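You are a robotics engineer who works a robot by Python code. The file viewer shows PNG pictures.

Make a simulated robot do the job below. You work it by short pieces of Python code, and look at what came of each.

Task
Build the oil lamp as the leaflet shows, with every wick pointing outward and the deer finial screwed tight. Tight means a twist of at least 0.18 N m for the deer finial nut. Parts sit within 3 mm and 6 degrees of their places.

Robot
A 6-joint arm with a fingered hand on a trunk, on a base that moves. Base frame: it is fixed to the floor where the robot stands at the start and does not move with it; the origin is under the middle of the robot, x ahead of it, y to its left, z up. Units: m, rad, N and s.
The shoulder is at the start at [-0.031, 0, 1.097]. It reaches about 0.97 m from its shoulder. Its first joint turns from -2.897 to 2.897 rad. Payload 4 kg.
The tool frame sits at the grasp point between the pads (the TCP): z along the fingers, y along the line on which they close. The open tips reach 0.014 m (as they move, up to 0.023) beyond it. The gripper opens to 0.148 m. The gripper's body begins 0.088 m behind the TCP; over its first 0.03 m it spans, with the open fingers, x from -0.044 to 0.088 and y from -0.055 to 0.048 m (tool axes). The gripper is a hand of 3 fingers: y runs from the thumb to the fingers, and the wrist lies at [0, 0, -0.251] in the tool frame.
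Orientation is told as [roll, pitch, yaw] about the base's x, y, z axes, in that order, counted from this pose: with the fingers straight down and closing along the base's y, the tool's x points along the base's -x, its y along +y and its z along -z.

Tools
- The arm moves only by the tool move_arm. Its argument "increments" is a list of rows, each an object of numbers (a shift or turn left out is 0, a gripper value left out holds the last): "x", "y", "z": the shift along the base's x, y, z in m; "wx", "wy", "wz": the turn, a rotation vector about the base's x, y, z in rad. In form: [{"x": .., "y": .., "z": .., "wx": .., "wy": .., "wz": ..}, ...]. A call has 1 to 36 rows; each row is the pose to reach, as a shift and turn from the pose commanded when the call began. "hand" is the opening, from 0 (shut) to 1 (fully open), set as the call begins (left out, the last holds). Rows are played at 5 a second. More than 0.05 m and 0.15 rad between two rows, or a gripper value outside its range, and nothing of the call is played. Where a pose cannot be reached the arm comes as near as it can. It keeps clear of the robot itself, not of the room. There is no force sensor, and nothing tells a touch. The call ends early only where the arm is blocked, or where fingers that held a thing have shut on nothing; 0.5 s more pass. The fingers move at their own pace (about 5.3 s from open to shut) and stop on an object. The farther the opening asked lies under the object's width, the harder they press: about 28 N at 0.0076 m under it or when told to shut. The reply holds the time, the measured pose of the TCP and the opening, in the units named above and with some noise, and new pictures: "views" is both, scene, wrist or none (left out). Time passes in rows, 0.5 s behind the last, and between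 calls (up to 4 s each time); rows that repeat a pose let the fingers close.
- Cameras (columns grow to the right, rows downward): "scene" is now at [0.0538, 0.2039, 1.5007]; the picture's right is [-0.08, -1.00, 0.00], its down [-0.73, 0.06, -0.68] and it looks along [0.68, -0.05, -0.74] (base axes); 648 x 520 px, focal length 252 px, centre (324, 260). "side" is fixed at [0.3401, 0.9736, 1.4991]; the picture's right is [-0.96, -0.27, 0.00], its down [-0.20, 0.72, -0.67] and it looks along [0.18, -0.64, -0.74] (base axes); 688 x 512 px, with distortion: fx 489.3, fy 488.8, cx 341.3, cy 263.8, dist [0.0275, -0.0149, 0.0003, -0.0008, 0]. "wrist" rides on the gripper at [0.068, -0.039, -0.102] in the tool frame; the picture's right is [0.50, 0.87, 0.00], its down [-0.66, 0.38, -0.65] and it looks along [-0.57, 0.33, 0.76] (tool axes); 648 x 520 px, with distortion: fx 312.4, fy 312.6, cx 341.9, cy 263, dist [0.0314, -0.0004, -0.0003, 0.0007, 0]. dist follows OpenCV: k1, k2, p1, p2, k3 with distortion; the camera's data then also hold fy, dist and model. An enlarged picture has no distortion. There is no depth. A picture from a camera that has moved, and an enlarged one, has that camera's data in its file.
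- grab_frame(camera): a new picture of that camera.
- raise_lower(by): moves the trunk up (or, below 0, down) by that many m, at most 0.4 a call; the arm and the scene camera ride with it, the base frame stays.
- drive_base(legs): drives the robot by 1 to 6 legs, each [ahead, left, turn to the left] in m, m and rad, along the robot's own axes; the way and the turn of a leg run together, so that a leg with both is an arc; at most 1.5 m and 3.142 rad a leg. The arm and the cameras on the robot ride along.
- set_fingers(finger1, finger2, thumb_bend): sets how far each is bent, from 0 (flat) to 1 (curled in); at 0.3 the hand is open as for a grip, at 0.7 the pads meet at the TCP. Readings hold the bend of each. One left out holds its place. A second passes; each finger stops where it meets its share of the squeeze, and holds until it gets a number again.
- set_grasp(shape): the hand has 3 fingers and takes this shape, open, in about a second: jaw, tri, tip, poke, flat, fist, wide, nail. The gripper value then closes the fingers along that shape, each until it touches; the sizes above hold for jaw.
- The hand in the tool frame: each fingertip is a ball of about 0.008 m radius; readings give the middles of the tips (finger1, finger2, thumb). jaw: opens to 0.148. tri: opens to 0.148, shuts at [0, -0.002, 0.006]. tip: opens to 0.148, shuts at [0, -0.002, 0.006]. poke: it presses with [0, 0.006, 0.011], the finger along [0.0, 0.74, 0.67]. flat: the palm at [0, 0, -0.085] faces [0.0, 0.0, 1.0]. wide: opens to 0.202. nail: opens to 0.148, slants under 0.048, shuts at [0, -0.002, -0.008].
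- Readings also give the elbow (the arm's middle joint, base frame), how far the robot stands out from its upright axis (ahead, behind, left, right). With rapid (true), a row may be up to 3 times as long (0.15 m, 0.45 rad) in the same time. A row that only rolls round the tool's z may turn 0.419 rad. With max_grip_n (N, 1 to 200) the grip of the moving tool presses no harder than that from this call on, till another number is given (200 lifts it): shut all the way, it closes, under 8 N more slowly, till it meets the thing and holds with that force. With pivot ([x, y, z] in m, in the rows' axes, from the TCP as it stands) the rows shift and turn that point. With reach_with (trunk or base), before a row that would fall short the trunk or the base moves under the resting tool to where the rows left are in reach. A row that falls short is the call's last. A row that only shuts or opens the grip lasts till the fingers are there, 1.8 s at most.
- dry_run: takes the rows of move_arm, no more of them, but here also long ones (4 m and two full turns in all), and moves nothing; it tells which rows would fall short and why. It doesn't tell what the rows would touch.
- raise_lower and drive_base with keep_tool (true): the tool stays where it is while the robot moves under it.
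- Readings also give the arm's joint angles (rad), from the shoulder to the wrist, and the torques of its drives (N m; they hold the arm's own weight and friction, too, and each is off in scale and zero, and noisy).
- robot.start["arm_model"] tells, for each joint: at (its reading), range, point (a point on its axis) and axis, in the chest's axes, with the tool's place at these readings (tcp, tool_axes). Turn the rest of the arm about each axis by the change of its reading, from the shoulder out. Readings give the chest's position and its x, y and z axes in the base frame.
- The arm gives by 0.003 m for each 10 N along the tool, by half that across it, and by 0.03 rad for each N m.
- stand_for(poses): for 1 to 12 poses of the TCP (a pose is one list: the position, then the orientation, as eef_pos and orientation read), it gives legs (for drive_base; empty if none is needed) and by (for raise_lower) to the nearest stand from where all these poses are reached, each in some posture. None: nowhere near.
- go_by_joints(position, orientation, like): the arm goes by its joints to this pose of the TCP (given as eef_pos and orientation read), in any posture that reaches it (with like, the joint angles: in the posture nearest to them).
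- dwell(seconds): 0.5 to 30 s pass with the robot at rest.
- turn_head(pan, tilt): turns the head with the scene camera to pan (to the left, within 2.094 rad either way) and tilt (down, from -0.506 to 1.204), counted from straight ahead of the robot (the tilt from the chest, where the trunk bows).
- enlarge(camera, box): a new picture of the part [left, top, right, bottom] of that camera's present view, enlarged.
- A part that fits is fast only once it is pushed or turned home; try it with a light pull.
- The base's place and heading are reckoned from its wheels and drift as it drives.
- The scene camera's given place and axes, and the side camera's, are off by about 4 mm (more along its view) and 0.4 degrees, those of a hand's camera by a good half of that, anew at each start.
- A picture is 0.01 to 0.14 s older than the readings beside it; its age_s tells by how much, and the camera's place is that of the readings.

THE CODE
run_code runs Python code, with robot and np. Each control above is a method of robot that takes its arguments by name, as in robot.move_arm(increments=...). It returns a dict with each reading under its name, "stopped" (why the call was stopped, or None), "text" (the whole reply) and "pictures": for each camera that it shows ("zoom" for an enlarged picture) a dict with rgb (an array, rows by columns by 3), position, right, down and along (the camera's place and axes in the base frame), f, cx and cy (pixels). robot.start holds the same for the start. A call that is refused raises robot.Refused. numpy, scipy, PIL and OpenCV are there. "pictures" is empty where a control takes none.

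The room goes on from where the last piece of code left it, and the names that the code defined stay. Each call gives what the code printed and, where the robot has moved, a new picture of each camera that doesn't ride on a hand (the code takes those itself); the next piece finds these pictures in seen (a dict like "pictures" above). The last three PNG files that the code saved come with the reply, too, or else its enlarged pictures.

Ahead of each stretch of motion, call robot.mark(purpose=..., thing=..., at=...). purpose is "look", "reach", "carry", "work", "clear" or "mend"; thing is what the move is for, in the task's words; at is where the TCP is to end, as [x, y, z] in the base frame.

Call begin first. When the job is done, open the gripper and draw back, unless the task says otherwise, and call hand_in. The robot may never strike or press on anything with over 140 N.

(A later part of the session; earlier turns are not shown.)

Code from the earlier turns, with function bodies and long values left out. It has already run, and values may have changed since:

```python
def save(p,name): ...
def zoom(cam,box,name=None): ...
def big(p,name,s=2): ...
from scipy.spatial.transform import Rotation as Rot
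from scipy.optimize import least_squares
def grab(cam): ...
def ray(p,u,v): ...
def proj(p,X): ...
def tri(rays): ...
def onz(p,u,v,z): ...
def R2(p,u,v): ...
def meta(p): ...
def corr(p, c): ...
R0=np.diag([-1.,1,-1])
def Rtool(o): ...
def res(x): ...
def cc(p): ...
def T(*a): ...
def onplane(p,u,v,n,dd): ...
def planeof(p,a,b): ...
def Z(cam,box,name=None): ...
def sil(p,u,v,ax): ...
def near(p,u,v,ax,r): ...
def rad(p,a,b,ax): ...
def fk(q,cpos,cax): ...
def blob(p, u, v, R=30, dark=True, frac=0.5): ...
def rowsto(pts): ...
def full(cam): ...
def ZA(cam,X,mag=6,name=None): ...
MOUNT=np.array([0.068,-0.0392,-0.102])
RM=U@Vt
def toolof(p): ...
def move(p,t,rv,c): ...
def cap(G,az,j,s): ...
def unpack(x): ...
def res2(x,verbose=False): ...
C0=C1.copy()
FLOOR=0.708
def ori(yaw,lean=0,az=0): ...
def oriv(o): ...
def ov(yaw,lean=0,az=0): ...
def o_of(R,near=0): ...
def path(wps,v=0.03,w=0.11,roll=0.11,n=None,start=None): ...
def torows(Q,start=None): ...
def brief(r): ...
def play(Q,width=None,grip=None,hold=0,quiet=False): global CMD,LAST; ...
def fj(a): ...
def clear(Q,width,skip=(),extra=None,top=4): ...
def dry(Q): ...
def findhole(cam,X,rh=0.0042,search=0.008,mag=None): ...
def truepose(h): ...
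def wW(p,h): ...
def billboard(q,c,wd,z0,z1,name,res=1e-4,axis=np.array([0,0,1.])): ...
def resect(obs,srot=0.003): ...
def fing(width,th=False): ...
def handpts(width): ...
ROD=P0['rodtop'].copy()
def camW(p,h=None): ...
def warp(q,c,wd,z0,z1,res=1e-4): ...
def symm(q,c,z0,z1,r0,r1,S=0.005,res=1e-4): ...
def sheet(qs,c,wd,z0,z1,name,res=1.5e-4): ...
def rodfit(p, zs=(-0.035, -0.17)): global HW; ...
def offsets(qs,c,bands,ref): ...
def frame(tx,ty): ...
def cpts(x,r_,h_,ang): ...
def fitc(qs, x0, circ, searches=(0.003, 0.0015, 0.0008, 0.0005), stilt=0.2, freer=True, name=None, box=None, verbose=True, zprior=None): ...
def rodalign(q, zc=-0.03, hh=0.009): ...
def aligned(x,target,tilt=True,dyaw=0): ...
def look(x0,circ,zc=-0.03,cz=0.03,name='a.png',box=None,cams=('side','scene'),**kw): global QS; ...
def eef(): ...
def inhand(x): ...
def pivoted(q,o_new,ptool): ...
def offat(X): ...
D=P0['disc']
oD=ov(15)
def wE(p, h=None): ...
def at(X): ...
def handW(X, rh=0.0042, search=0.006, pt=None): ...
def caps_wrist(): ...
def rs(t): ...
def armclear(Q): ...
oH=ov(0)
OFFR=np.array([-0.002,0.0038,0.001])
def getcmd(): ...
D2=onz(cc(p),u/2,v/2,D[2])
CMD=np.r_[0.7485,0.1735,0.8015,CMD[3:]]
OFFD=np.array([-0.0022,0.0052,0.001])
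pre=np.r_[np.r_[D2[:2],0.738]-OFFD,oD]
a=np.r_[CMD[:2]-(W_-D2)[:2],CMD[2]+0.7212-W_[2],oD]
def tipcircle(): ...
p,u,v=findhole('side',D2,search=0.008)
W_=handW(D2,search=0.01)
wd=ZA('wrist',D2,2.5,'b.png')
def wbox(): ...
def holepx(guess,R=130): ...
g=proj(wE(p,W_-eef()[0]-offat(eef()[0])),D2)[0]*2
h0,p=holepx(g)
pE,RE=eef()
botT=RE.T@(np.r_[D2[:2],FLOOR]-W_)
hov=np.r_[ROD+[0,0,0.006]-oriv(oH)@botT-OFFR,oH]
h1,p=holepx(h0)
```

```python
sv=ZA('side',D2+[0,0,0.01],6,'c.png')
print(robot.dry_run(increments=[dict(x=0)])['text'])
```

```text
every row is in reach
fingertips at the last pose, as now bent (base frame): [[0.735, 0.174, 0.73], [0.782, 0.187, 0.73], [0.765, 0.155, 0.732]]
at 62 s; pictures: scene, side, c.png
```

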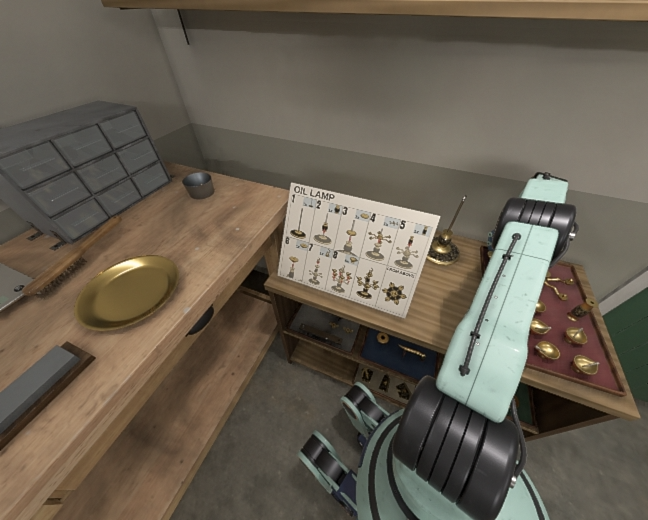

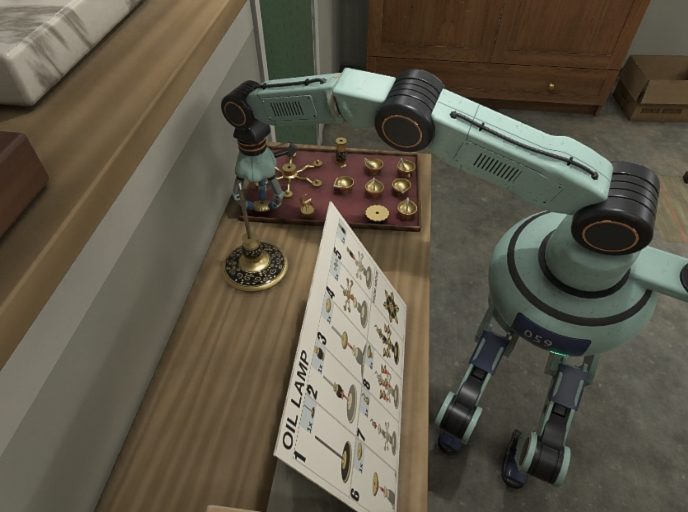

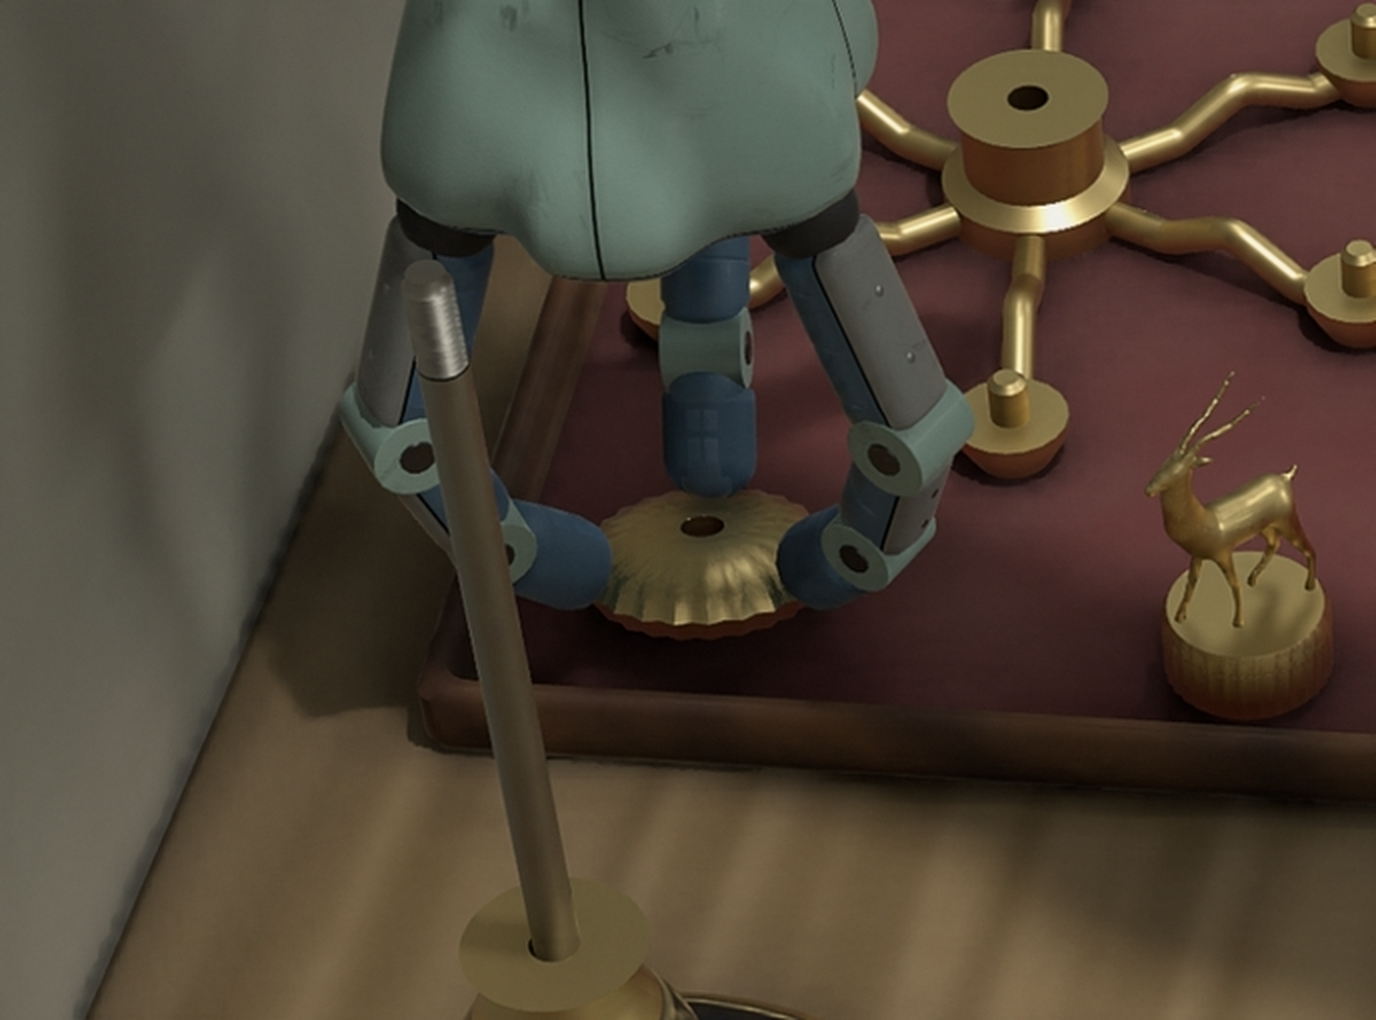

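```python
def wT(p):
    q=dict(p);q['position']=MOUNT;q['right'],q['down'],q['along']=RM.T;return corr(q,C0[2])
def discpose(p,hole,teeth,idx):
    q=wT(p)
    def rs(x):
        R_=R0@Rot.from_rotvec([x[3],x[4],0]).as_matrix();a=x[5]+np.radians(15)*np.array(idx)*x[8]
        P=np.vstack([[0,0,x[6]],np.stack([x[7]*np.cos(a),x[7]*np.sin(a),0*a],1)])@R_.T+x[:3]
        return np.r_[(proj(q,P)-np.array([hole]+teeth)/2).ravel(),(x[6]-0.008)/0.0002,(x[7]-0.0258)/0.00005,(abs(x[8])-1)/1e-5]
    s=min([least_squares(rs,[0,0,0.008,0,0,a0,0.008,0.0258,sg],x_scale=[1e-3]*3+[.02]*3+[1e-3]*2+[1]) for a0 in(0,2,4) for sg in(1,-1)],key=lambda s:s.cost)
    x=s.x;R_=R0@Rot.from_rotvec([x[3],x[4],0]).as_matrix();print('cost',s.cost,'centre',x[:3],'tilt',np.degrees(x[3:5]),x[6:8]);return x[:3],R_
c,R_=discpose(p,(619,570),[(378,416),(407,350),(454,301),(517,267),(591,250),(670,253),(749,278),(819,323),(917,585),(894,645),(854,697),(795,737),(721,759)],[0,1,2,3,4,5,6,7,11,12,13,14,15])
for t in LAST['fingertips']:
    l=R_.T@(np.array(t)-c);print(np.hypot(*l[:2]),l[2])
c,R_=discpose(wd,(598,497),[(385,246),(457,201),(537,176),(623,171),(707,186),(782,221),(892,395),(888,457),(867,515),(829,567),(771,615),(303,426),(315,488),(351,548),(397,601),(459,639)],[0,1,2,3,4,5,8,9,10,11,12,-3,-4,-5,-6,-7])
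for t in [[0.0262, 0.0149, 0.005], [-0.0279, 0.0147, 0.0052], [0.0, -0.0289, 0.0049]]:
    l=R_.T@(np.array(t)-c);print(np.hypot(*l[:2]),l[2])
print(caps_wrist())
```

```text
cost 40.60835110121043 centre [-0.0004 -0.0012  0.0149] tilt [13.3783 -2.448 ] [0.008  0.0258]
0.0275904845560628 0.009938929306289798
0.027869917413672424 0.0067929390356784095
0.01219452674672079 0.01644846680628458
cost 43.943063010488736 centre [-0.0004  0.002   0.0068] tilt [ 1.4411 -2.7147] [0.008  0.0258]
0.029455737757362297 0.002696721615155031
0.030381954490691282 -6.0038750235629545e-05
0.03082839965705208 0.00265688758410019
{(30, 'm'): array([ 0.055 , -0.0397,  0.0091]), (30, 'd'): array([ 0.0425, -0.0055,  0.0086]), (270, 'm'): array([ 0.0527, -0.0405,  0.0091]), (270, 'd'): array([ 0.0298, -0.0158,  0.0086])}
at 62 s; pictures: none, as the robot has not moved
```

```python
robot.mark(purpose='mend',thing='ribbed disc (grip again, lightly)',at=[0.762,0.171,0.7205])
play([CMD],width=0.058);tipcircle()
p,u,v=findhole('side',D2,search=0.01);D3=onz(cc(p),u/2,v/2,D[2]);print(D3,D3-D2)
W_=handW(D3,search=0.01);print(W_-D3)
big(wbox(),'b.png')
```

```text
t 62.9 stopped None | eef [0.7601, 0.1711, 0.7327] [0.0, 0.001, 0.257] w 0.0579 bend [0.54, 0.54, 0.54] 
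 tips [[0.0317, 0.0195, 0.0065], [-0.0317, 0.019, 0.0062], [-0.0003, -0.0374, 0.0061]] 
 q [1.471, 1.143, 0.0, 0.737, 0.227, 1.248, -2.04] tau [5.12, -22.17, -0.29, -5.65, -0.02, -0.07, 0.03] chest [0.0606, 0.2316, 0.9544]
 cmd [ 0.761   0.1711  0.7339 15.     -0.      0.    ] cam-cmd [-0.0005 -0.001  -0.0023] [-0.2368  0.1283  0.1216]
tip circle [ 0.0002 -0.0002  0.0372] z [0.0065 0.0062 0.0061]
[0.7577 0.175  0.7242] [-0.0022 -0.0015  0.    ]
hand true [0.7585 0.1758 0.733 ] extra off [-1.9485  1.0308  0.    ] true-cmd [-2.4769  4.7669 -0.9   ]
[0.0008 0.0008 0.0088]
at 63 s; pictures: scene, side, b.png
```

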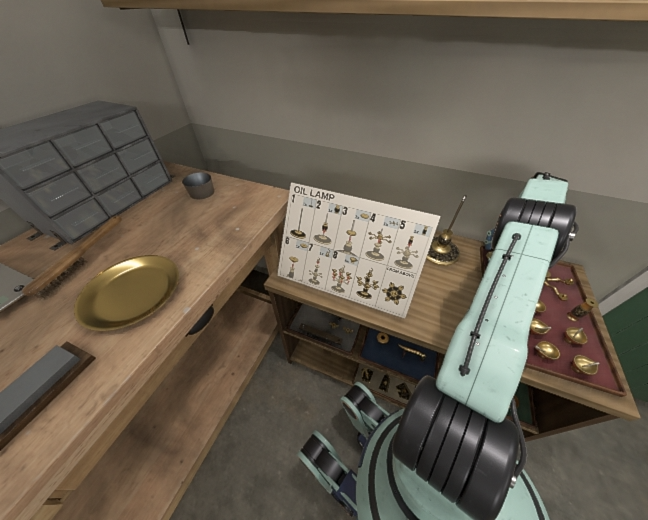

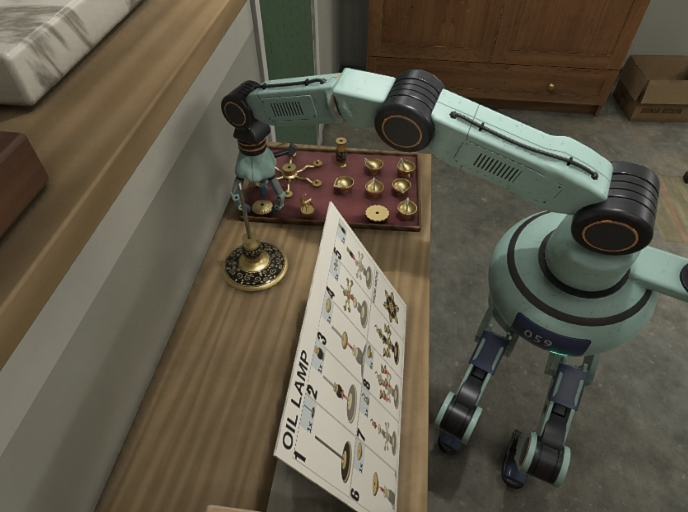

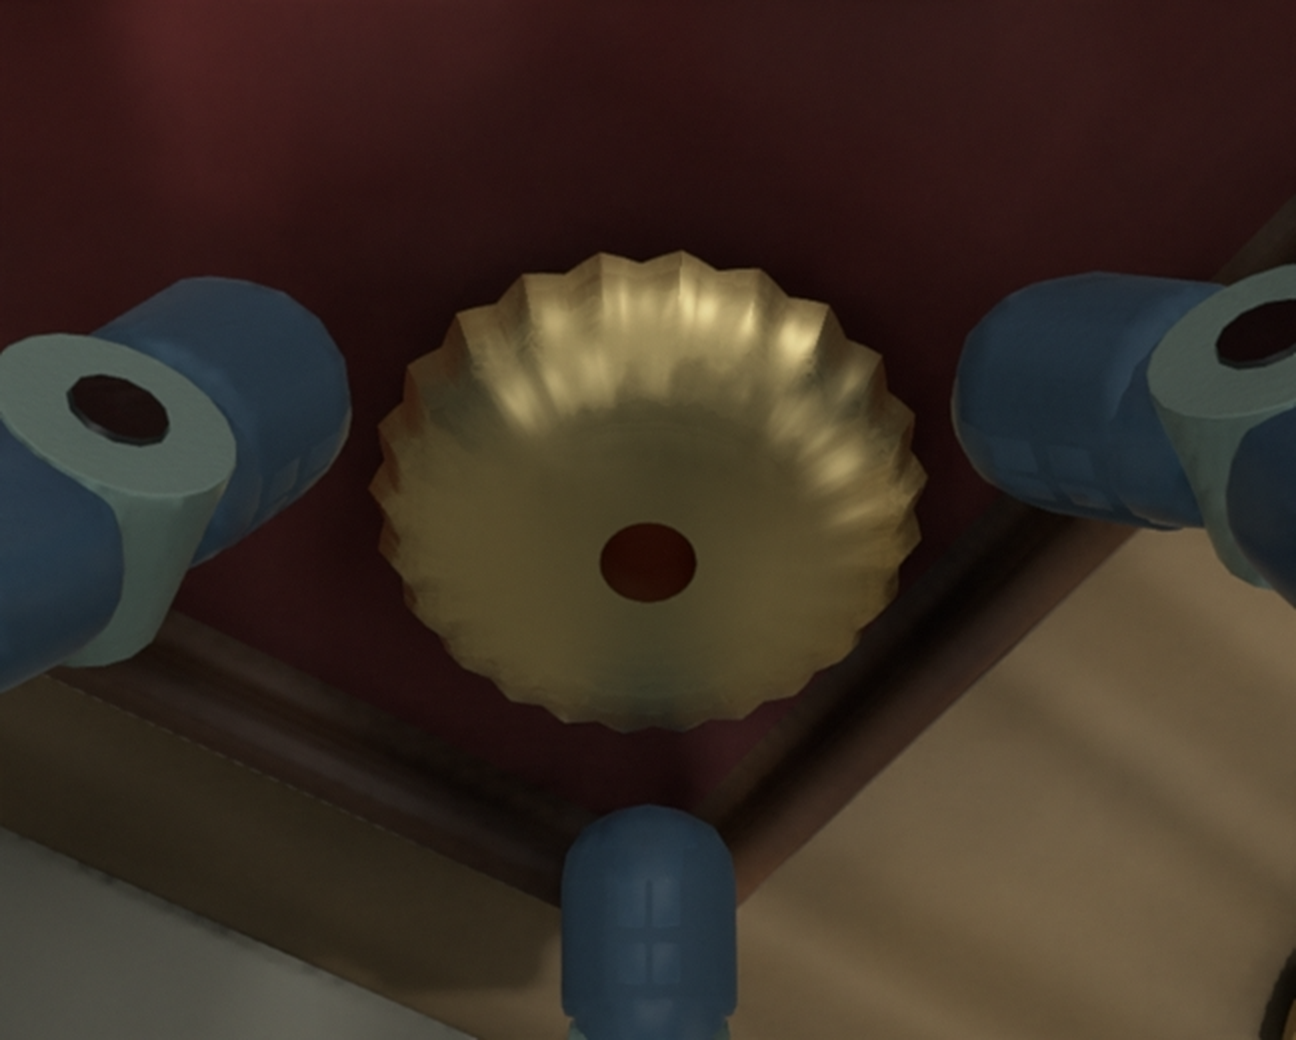

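```python
a=np.r_[CMD[:2]-(W_-D3)[:2]+[-0.0008,0],0.7197,oD]
play(path([a],v=0.006));tipcircle()
W_=handW(D3,search=0.01);print(W_-D3);print(caps_wrist())
pa=wbox();big(pa,'a.png')
play([CMD]*3,width=0,grip=4);tipcircle();print(caps_wrist())
W_=handW(D3,search=0.01);print(W_-D3)
pb=wbox();big(pb,'b.png')
```

```text
t 64.4 stopped None | eef [0.7597, 0.1695, 0.7219] [0.001, -0.004, 0.259] w 0.0585 bend [0.54, 0.54, 0.54] 
 tips [[0.0317, 0.0195, 0.0065], [-0.0331, 0.0189, 0.0064], [-0.0003, -0.0374, 0.0061]] 
 q [1.47, 1.15, 0.0, 0.752, 0.232, 1.222, -2.046] tau [5.09, -18.2, -0.21, -4.29, -0.33, -0.01, 0.0] chest [0.0603, 0.2317, 0.9545]
 cmd [ 0.7594  0.1703  0.7197 15.      0.      0.    ] cam-cmd [-0.0004  0.      0.0004] [-0.2606 -0.0379 -0.0467]
tip circle [-0.0005  0.0002  0.0376] z [0.0065 0.0064 0.0061]
hand true [0.7576 0.1761 0.7222] extra off [-2.409   2.8889  0.    ] true-cmd [-1.7655  5.8427  2.5   ]
[-0.0001  0.0011 -0.002 ]
{(30, 'm'): array([ 0.0597, -0.0436,  0.0091]), (30, 'd'): array([ 0.0517, -0.0114,  0.0086]), (270, 'm'): array([ 0.0612, -0.0439,  0.0091]), (270, 'd'): array([ 0.0448, -0.0146,  0.0086])}
t 65.7 stopped None | eef [0.7593, 0.1699, 0.7221] [-0.003, -0.005, 0.259] w 0.0468 bend [0.58, 0.57, 0.58] 
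 tips [[0.0273, 0.0163, 0.0053], [-0.0283, 0.0154, 0.0057], [0.0004, -0.0309, 0.0057]] 
 q [1.47, 1.15, 0.0, 0.756, 0.23, 1.218, -2.044] tau [4.33, -18.7, -0.42, -4.46, -0.09, 0.09, 0.08] chest [0.0603, 0.2317, 0.9544]
 cmd [ 0.7594  0.1703  0.7197 15.      0.      0.    ] cam-cmd [ 0.0011 -0.0006  0.0008] [-0.2474 -0.2034  0.1218]
tip circle [-0.0003  0.0007  0.0316] z [0.0053 0.0057 0.0057]
{(30, 'm'): array([ 0.0568, -0.0422,  0.0091]), (30, 'd'): array([ 0.0467, -0.0103,  0.0086]), (270, 'm'): array([ 0.0577, -0.0423,  0.0091]), (270, 'd'): array([ 0.0392, -0.0142,  0.0086])}
hand true [0.7576 0.1745 0.7224] extra off [-2.0407  0.8817  0.    ] true-cmd [-1.7997  4.233   2.7   ]
[-0.0001 -0.0005 -0.0018]
at 66 s; pictures: scene, side, a.png, b.png
```

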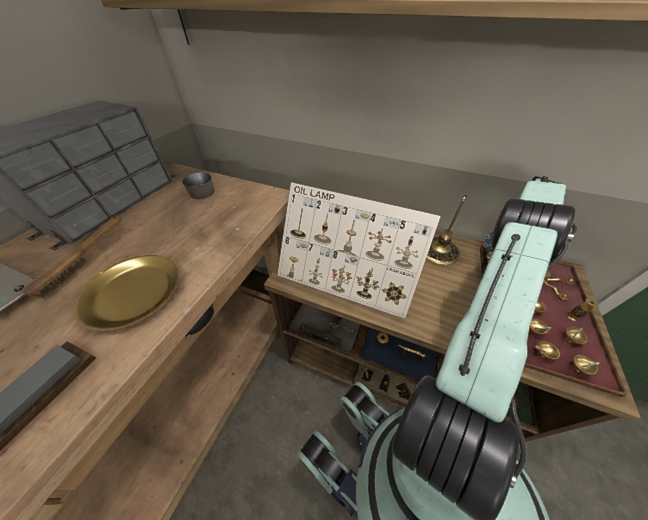

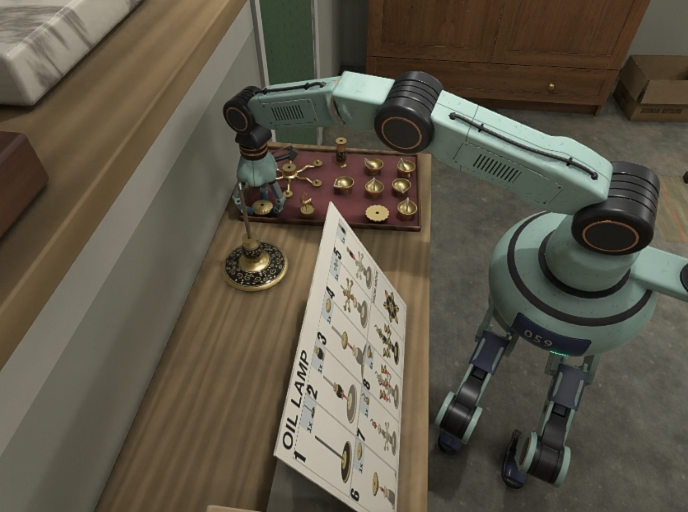

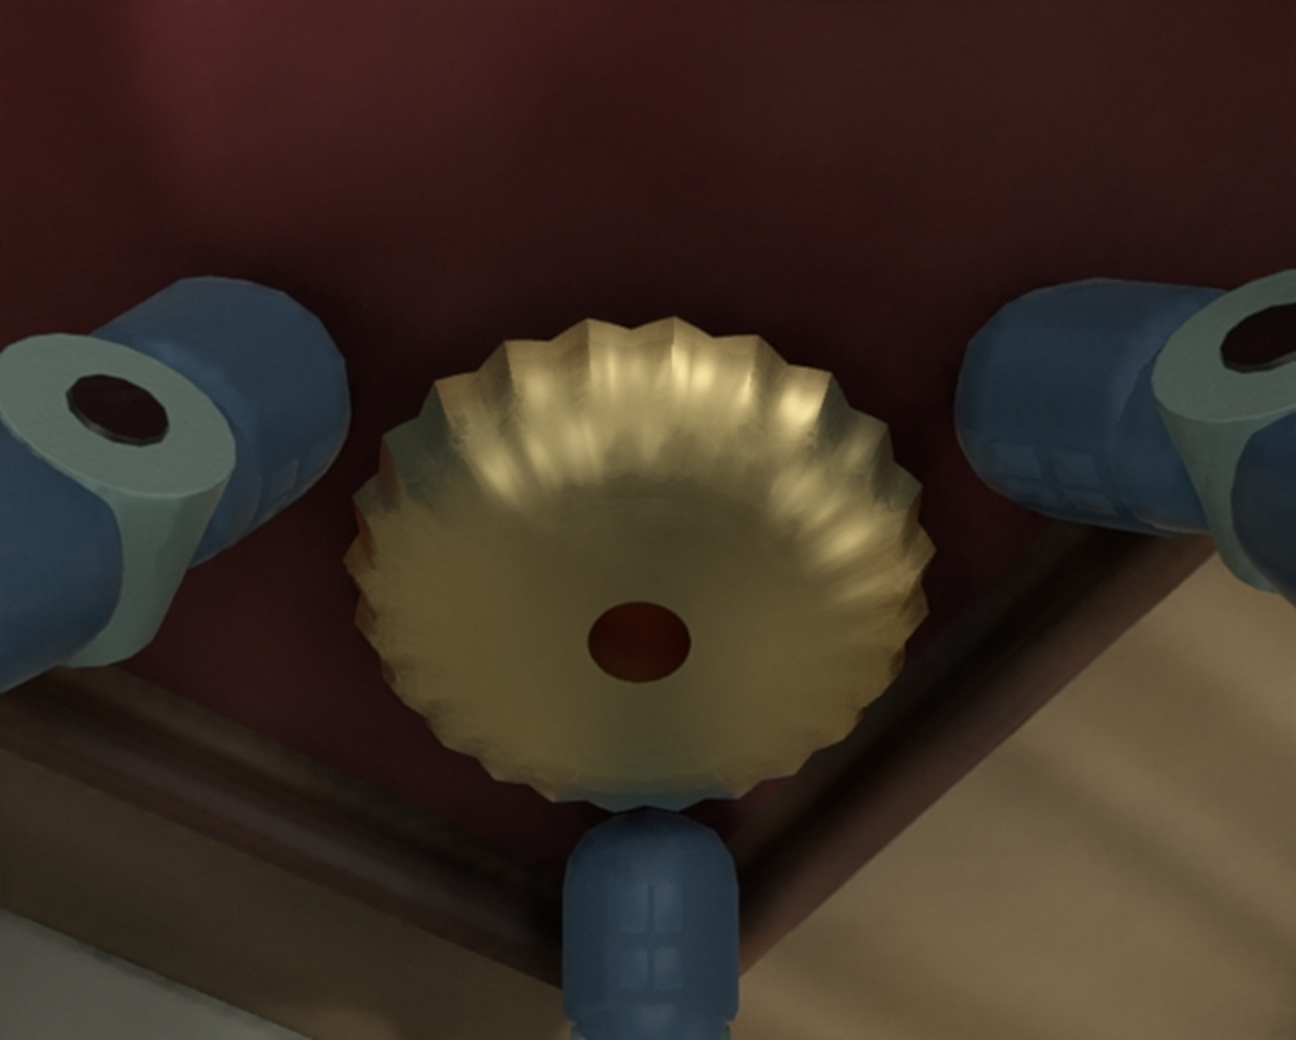

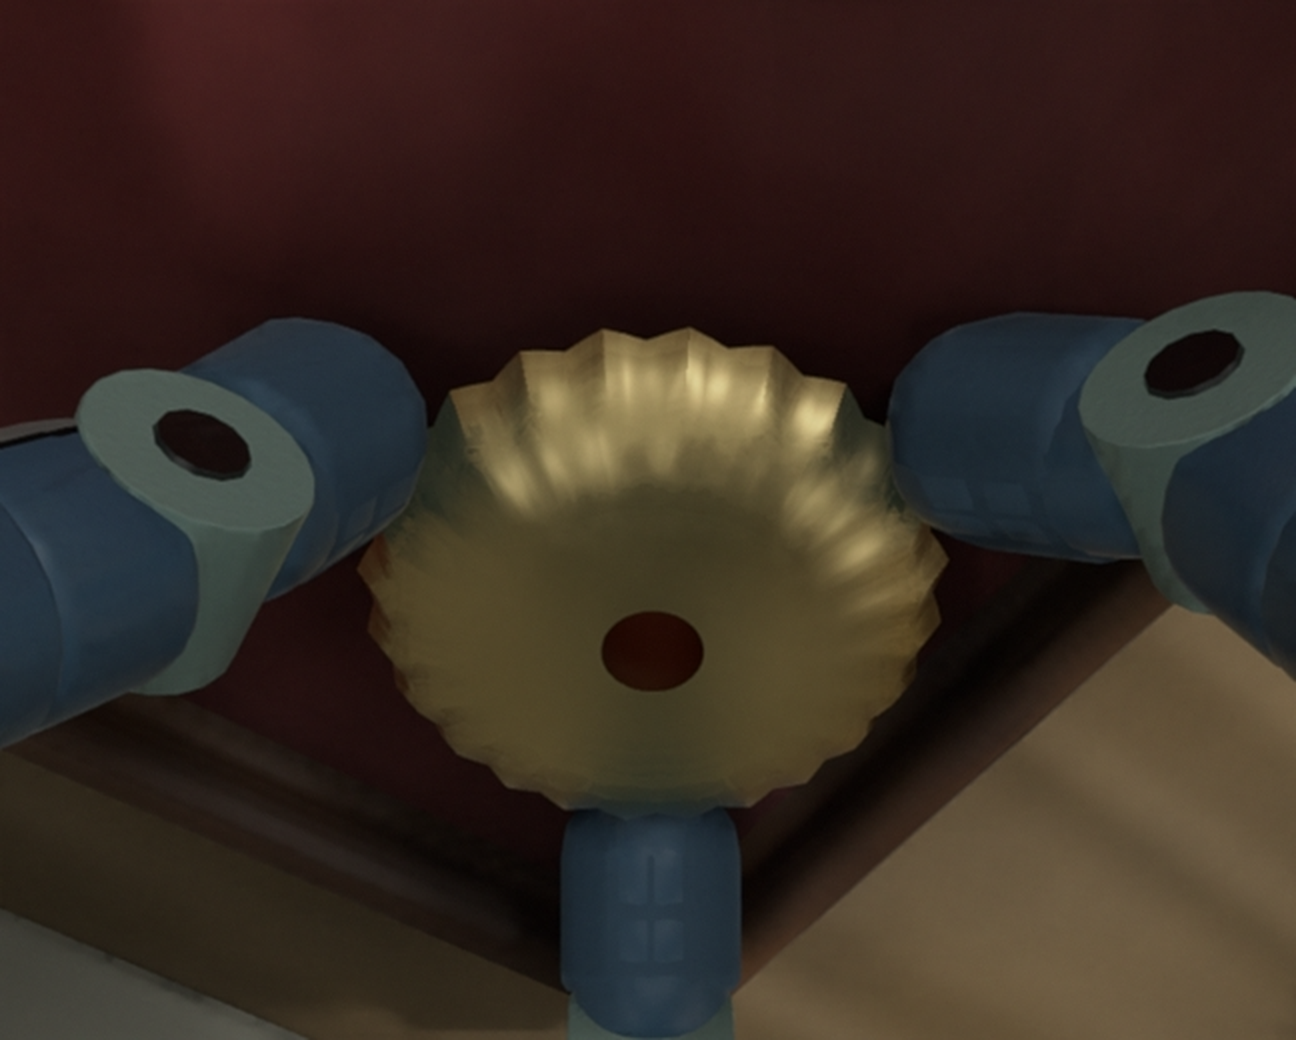

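```python
h0,p=holepx((653,651));print(h0)
pE,RE=eef();botT=RE.T@(np.r_[D3[:2],FLOOR]-W_);print(botT)
play(path([CMD+[0,0,0.0105,0,0,0]],n=6));tipcircle()
h1,p=holepx(h0);print(h1-h0);big(p,'b.png');print(caps_wrist())
sv=ZA('side',D2+[0,0,0.01],6,'c.png')
```

```text
[652.6049 651.4266]
[-0.0002  0.0005  0.0144]
t 67.4 stopped None | eef [0.7586, 0.1698, 0.7302] [-0.002, -0.001, 0.257] w 0.0427 bend [0.61, 0.6, 0.59] 
 tips [[0.0231, 0.013, 0.0036], [-0.0242, 0.014, 0.0053], [0.0005, -0.0248, 0.0053]] 
 q [1.471, 1.141, 0.0, 0.749, 0.227, 1.237, -2.042] tau [5.16, -21.89, -0.36, -5.19, -0.17, -0.07, 0.0] chest [0.0605, 0.2317, 0.9544]
 cmd [ 0.7594  0.1703  0.7302 15.      0.      0.    ] cam-cmd [-0.0001 -0.0008 -0.0002] [-0.2571  0.0595  0.1027]
tip circle [-0.0008  0.0016  0.0265] z [0.0036 0.0053 0.0053]
[ -0.2727 106.313 ]
{(30, 'm'): array([ 0.0549, -0.0414,  0.0091]), (30, 'd'): array([ 0.0428, -0.01  ,  0.0086]), (270, 'm'): array([ 0.0561, -0.0416,  0.0091]), (270, 'd'): array([ 0.0361, -0.0146,  0.0086])}
at 67 s; pictures: scene, side, b.png, c.png
```

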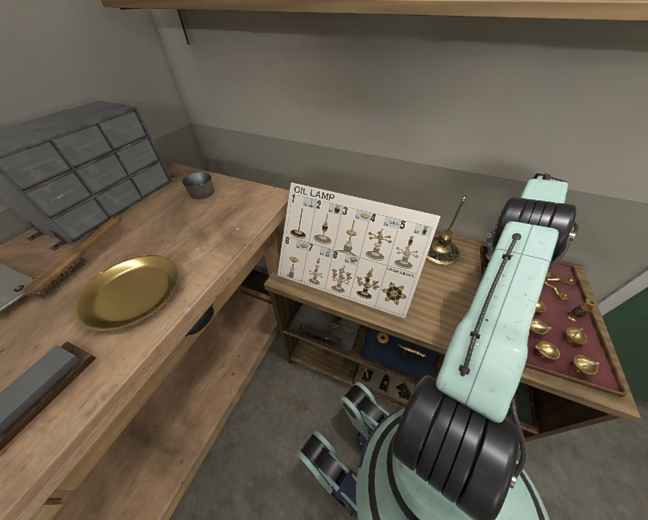

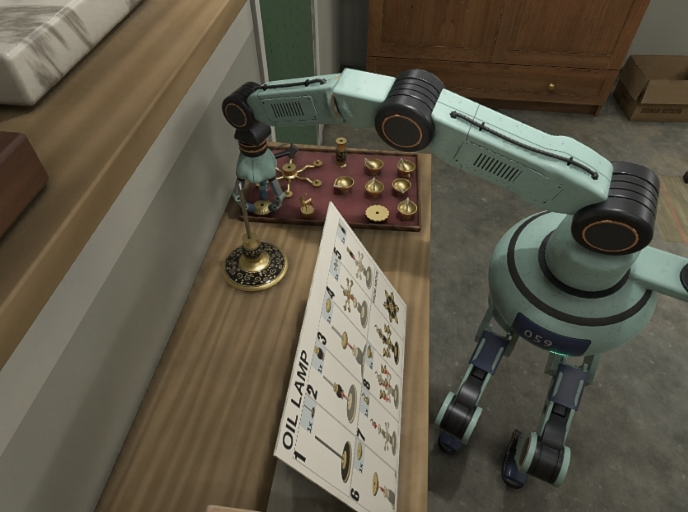

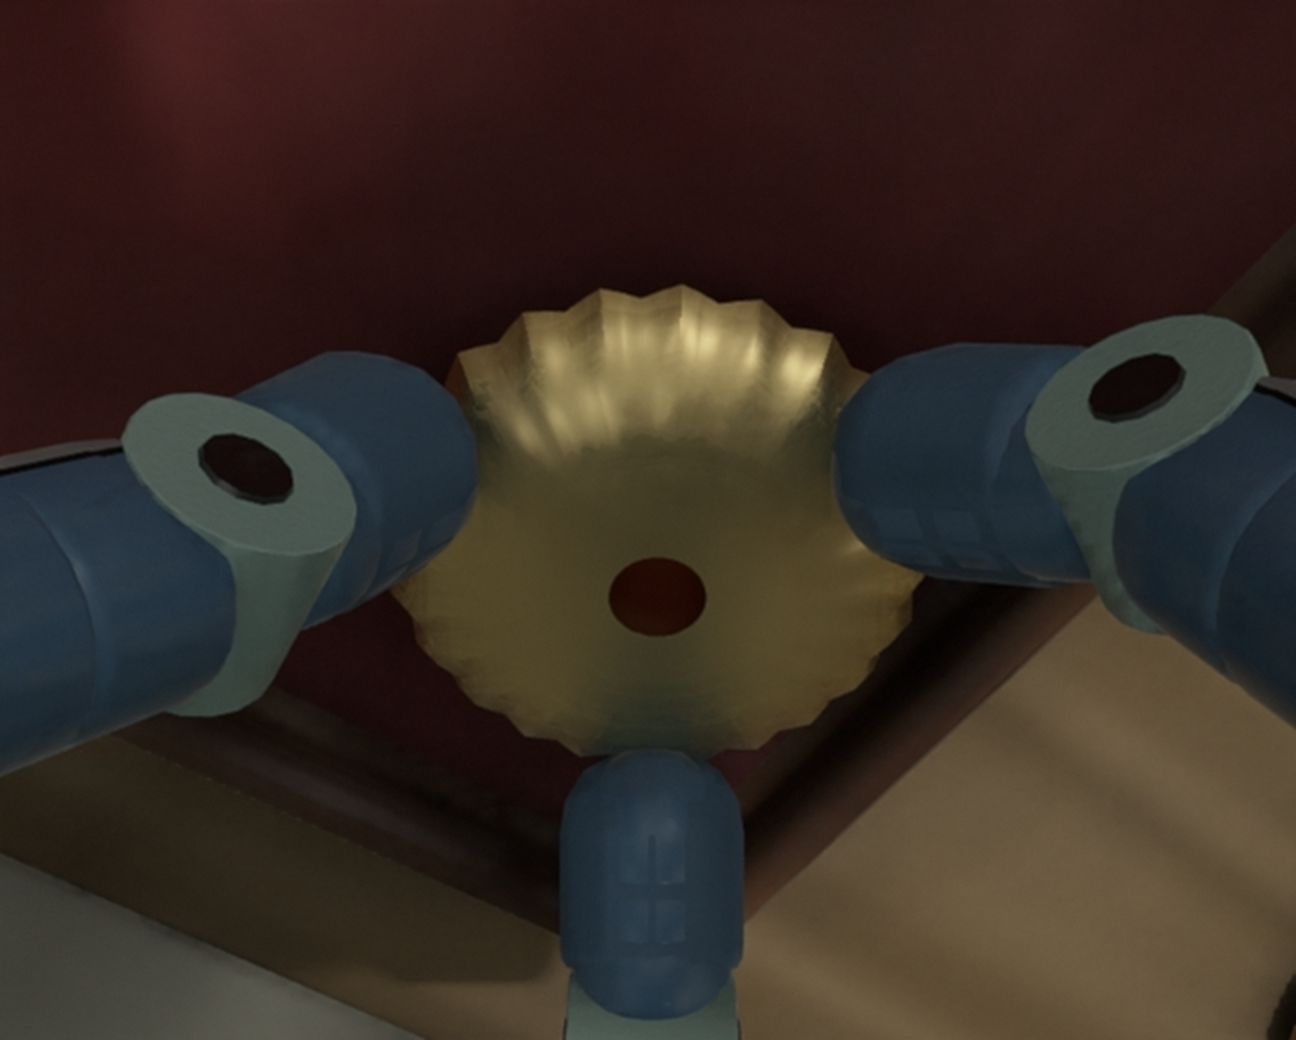

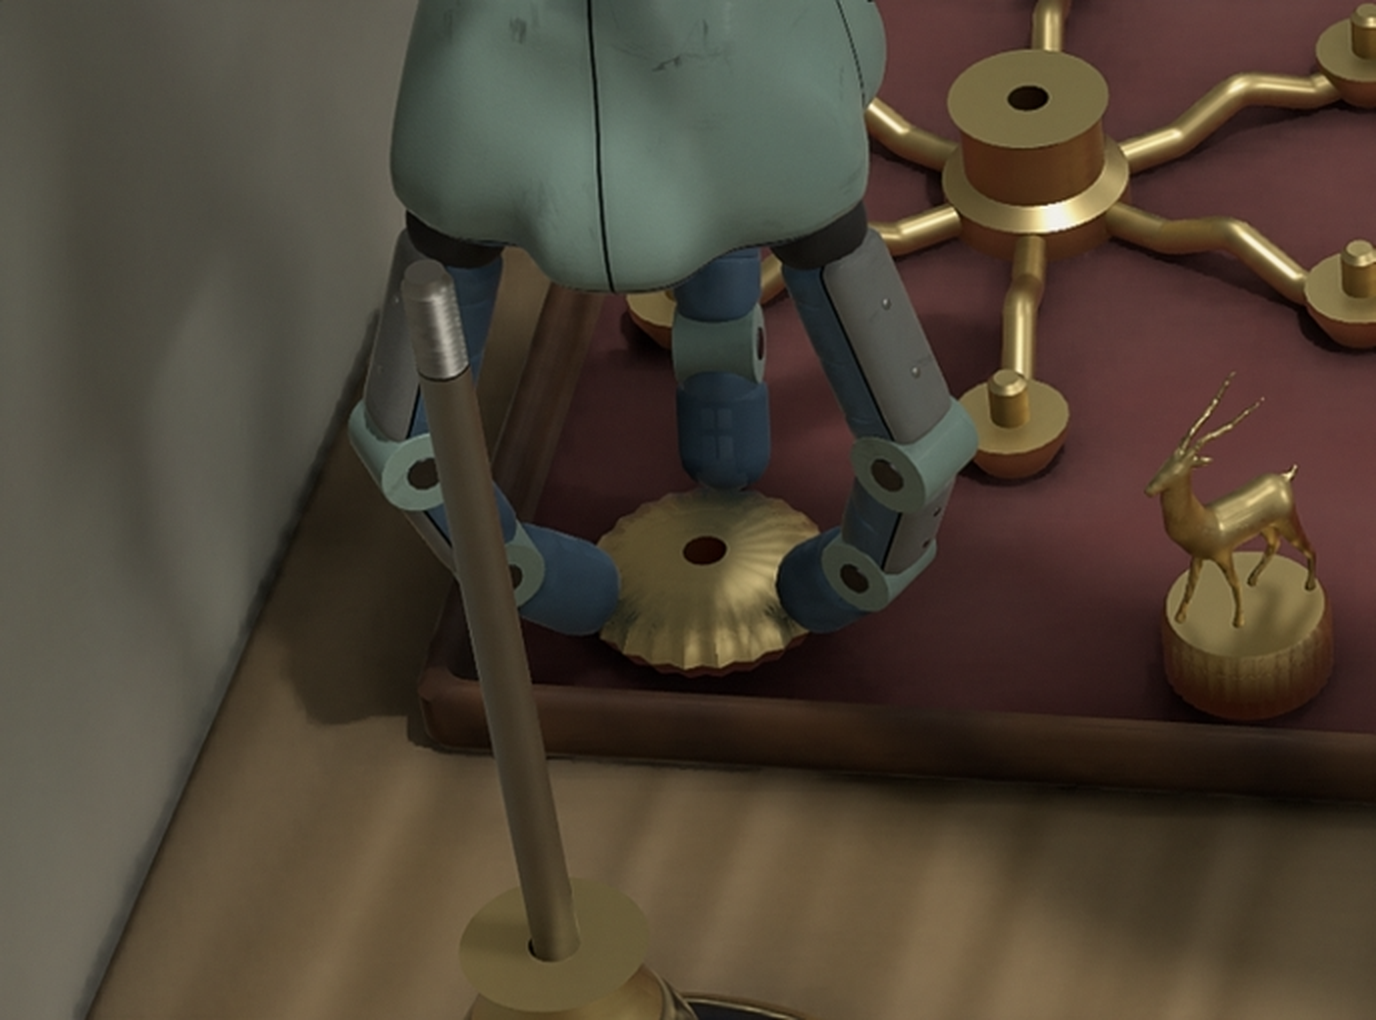

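```python
robot.mark(purpose='mend',thing='ribbed disc (change to the nail grip)',at=[0.759,0.170,0.752])
play(path([CMD+[0,0,0.022,0,0,0]],v=0.015),width=0.075,quiet=True)
LAST=robot.set_grasp(shape='nail');brief(LAST)
r=robot.move_arm(increments=[dict(x=0)]*3,hand=0.057/0.148,max_grip_n=12);LAST=r;brief(r)
tipcircle();big(full('wrist'),'b.png')
sv=ZA('side',D2+[0,0,0.02],6,'c.png')
```

```text
t 69.6 stopped None | eef [0.7606, 0.1706, 0.7527] [-0.002, -0.001, 0.257] w 0.1469 bend [0.3, 0.3, 0.31] 
 tips [[0.0714, 0.0408, 0.0064], [-0.0708, 0.0405, 0.0066], [0.0004, -0.0826, 0.0064]] 
 q [1.477, 1.119, 0.0, 0.73, 0.225, 1.279, -2.039] tau [5.06, -22.17, -0.3, -5.54, -0.06, -0.07, 0.06] chest [0.0606, 0.2316, 0.9544]
t 72.0 stopped None | eef [0.7606, 0.1706, 0.7527] [-0.002, -0.001, 0.257] w 0.0561 bend [0.57, 0.57, 0.46] 
 tips [[0.031, 0.0175, -0.0029], [-0.0309, 0.0179, -0.0035], [0.0, -0.0357, -0.0026]] 
 q [1.477, 1.119, 0.0, 0.73, 0.225, 1.279, -2.039] tau [5.04, -21.93, -0.33, -5.73, -0.04, -0.07, 0.03] chest [0.0606, 0.2316, 0.9544]
tip circle [-0.0001 -0.      0.0357] z [-0.0029 -0.0035 -0.0026]
at 72 s; pictures: scene, side, b.png, c.png
```

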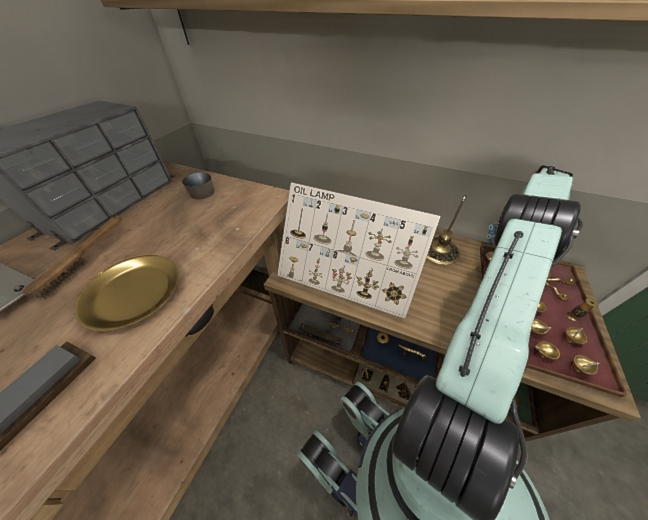

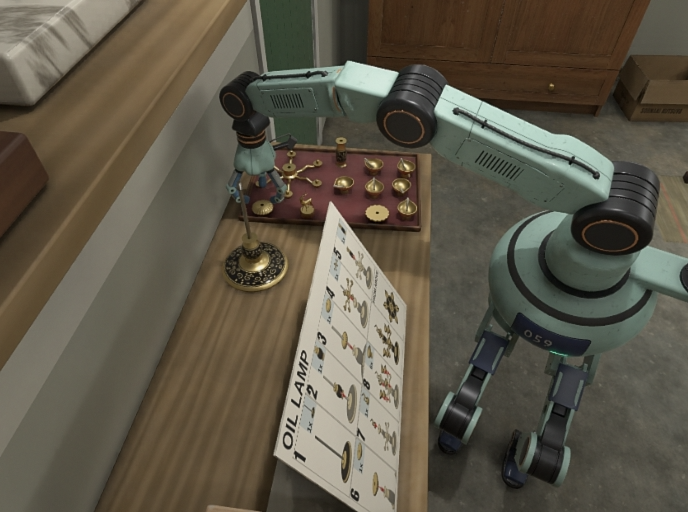

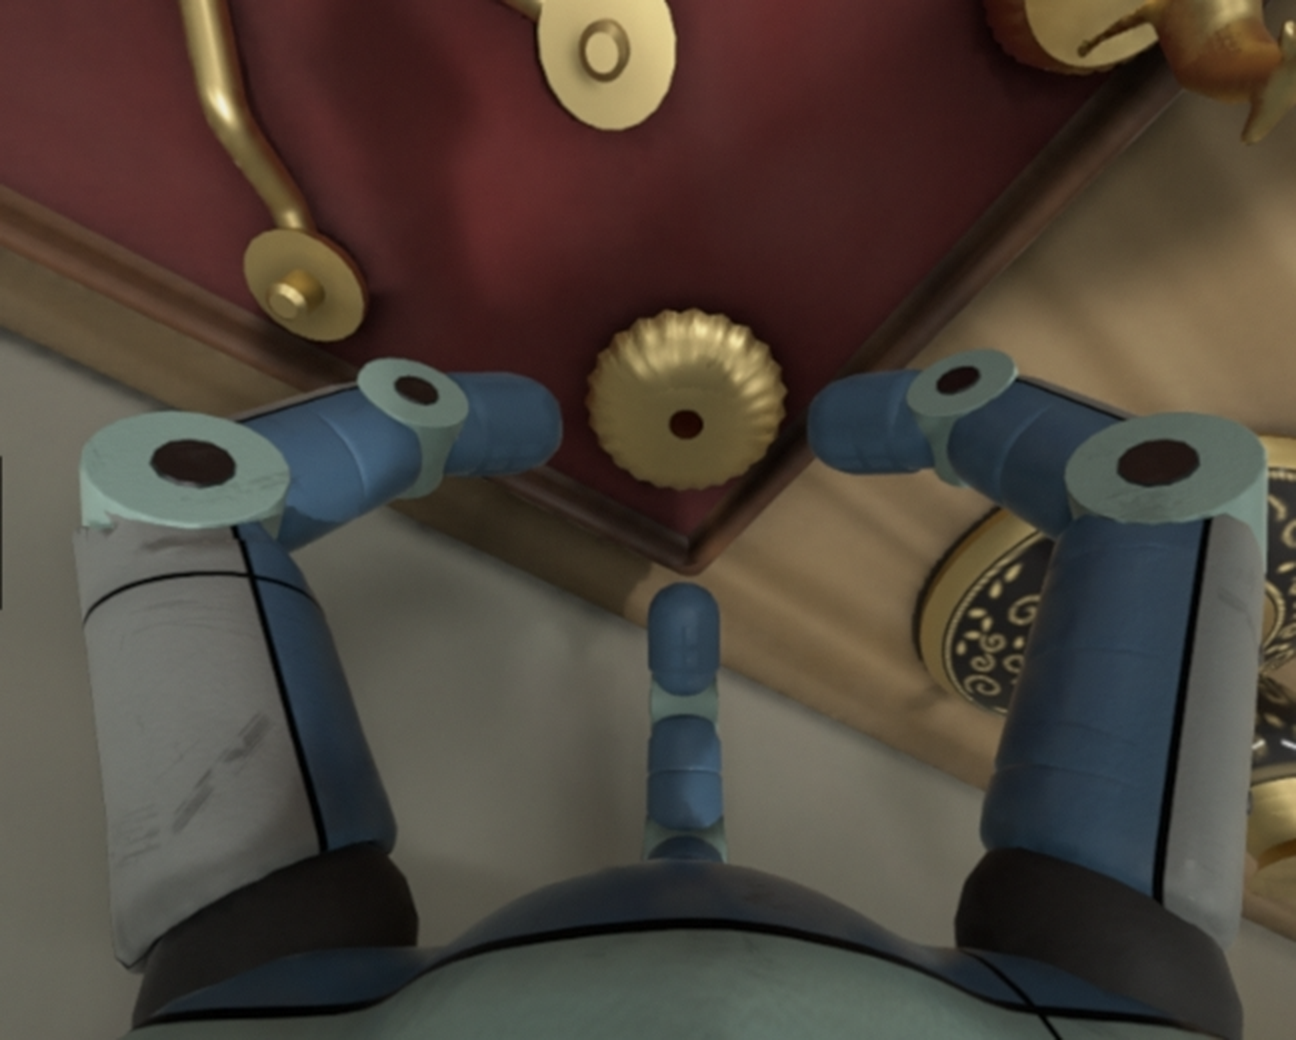

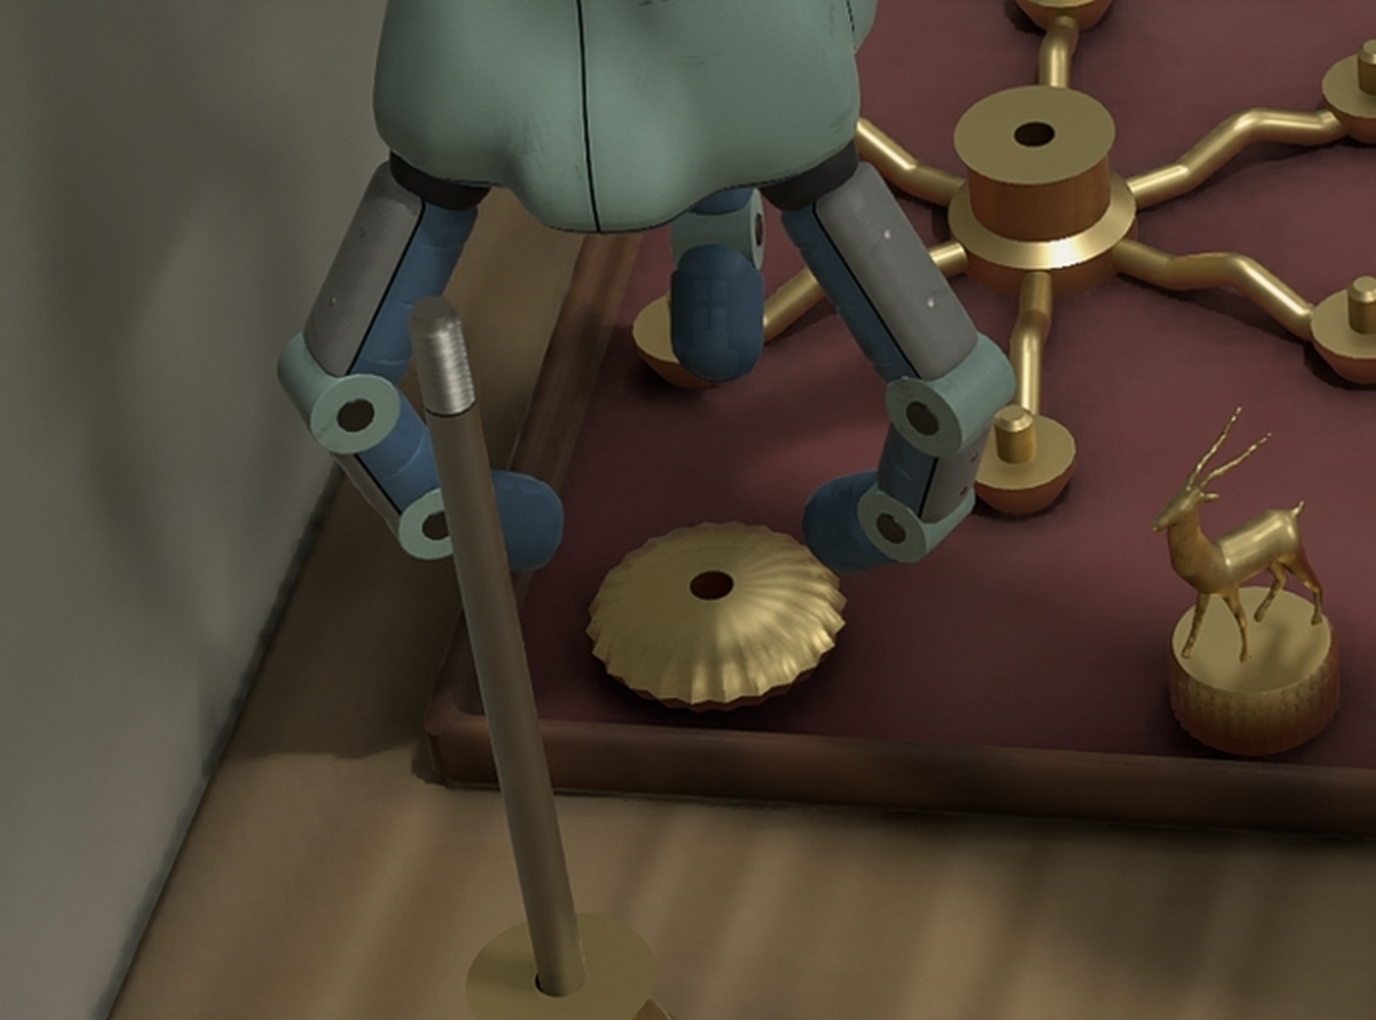

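```python
def capat(p,az,j,s_,uv):
    w_=0.0091 if j=='m' else 0.0086;o,d=R2(wT(p),*uv);a=np.radians(az);tg=np.array([-np.sin(a),np.cos(a),0]);X=o+d*(s_*w_-o@tg)/(d@tg)
    return np.array([X[0]*np.cos(a)+X[1]*np.sin(a),X[2]])
p=full('wrist')
for az,j,s_,uv in [(270,'d',1,(416,390)),(270,'m',1,(193,463)),(30,'d',-1,(958,380)),(30,'m',-1,(1158,462))]: print(az,j,capat(p,az,j,s_,blob(p,*uv,80 if j=='m' else 46)))
p,u,v=findhole('side',D3,search=0.01);D4=onz(cc(p),u/2,v/2,D[2]);print(D4,D4-D3)
W_=handW(D4,search=0.01);print(W_-D4)
big(Z('wrist',[160,140,320,268]),'a.png');big(Z('wrist',[380,140,540,268]),'b.png')
```

```text
270 d [ 0.0528 -0.0172]
270 m [ 0.0671 -0.0476]
30 d [ 0.0541 -0.0155]
30 m [ 0.0655 -0.0469]
[0.7573 0.176  0.7242] [-0.0004  0.001   0.    ]
hand true [0.7573 0.1753 0.753 ] extra off [-3.6251  0.9855  0.    ] true-cmd [-2.0885  5.045   0.8   ]
[-0.     -0.0007  0.0288]
at 72 s; pictures: a.png, b.png
```

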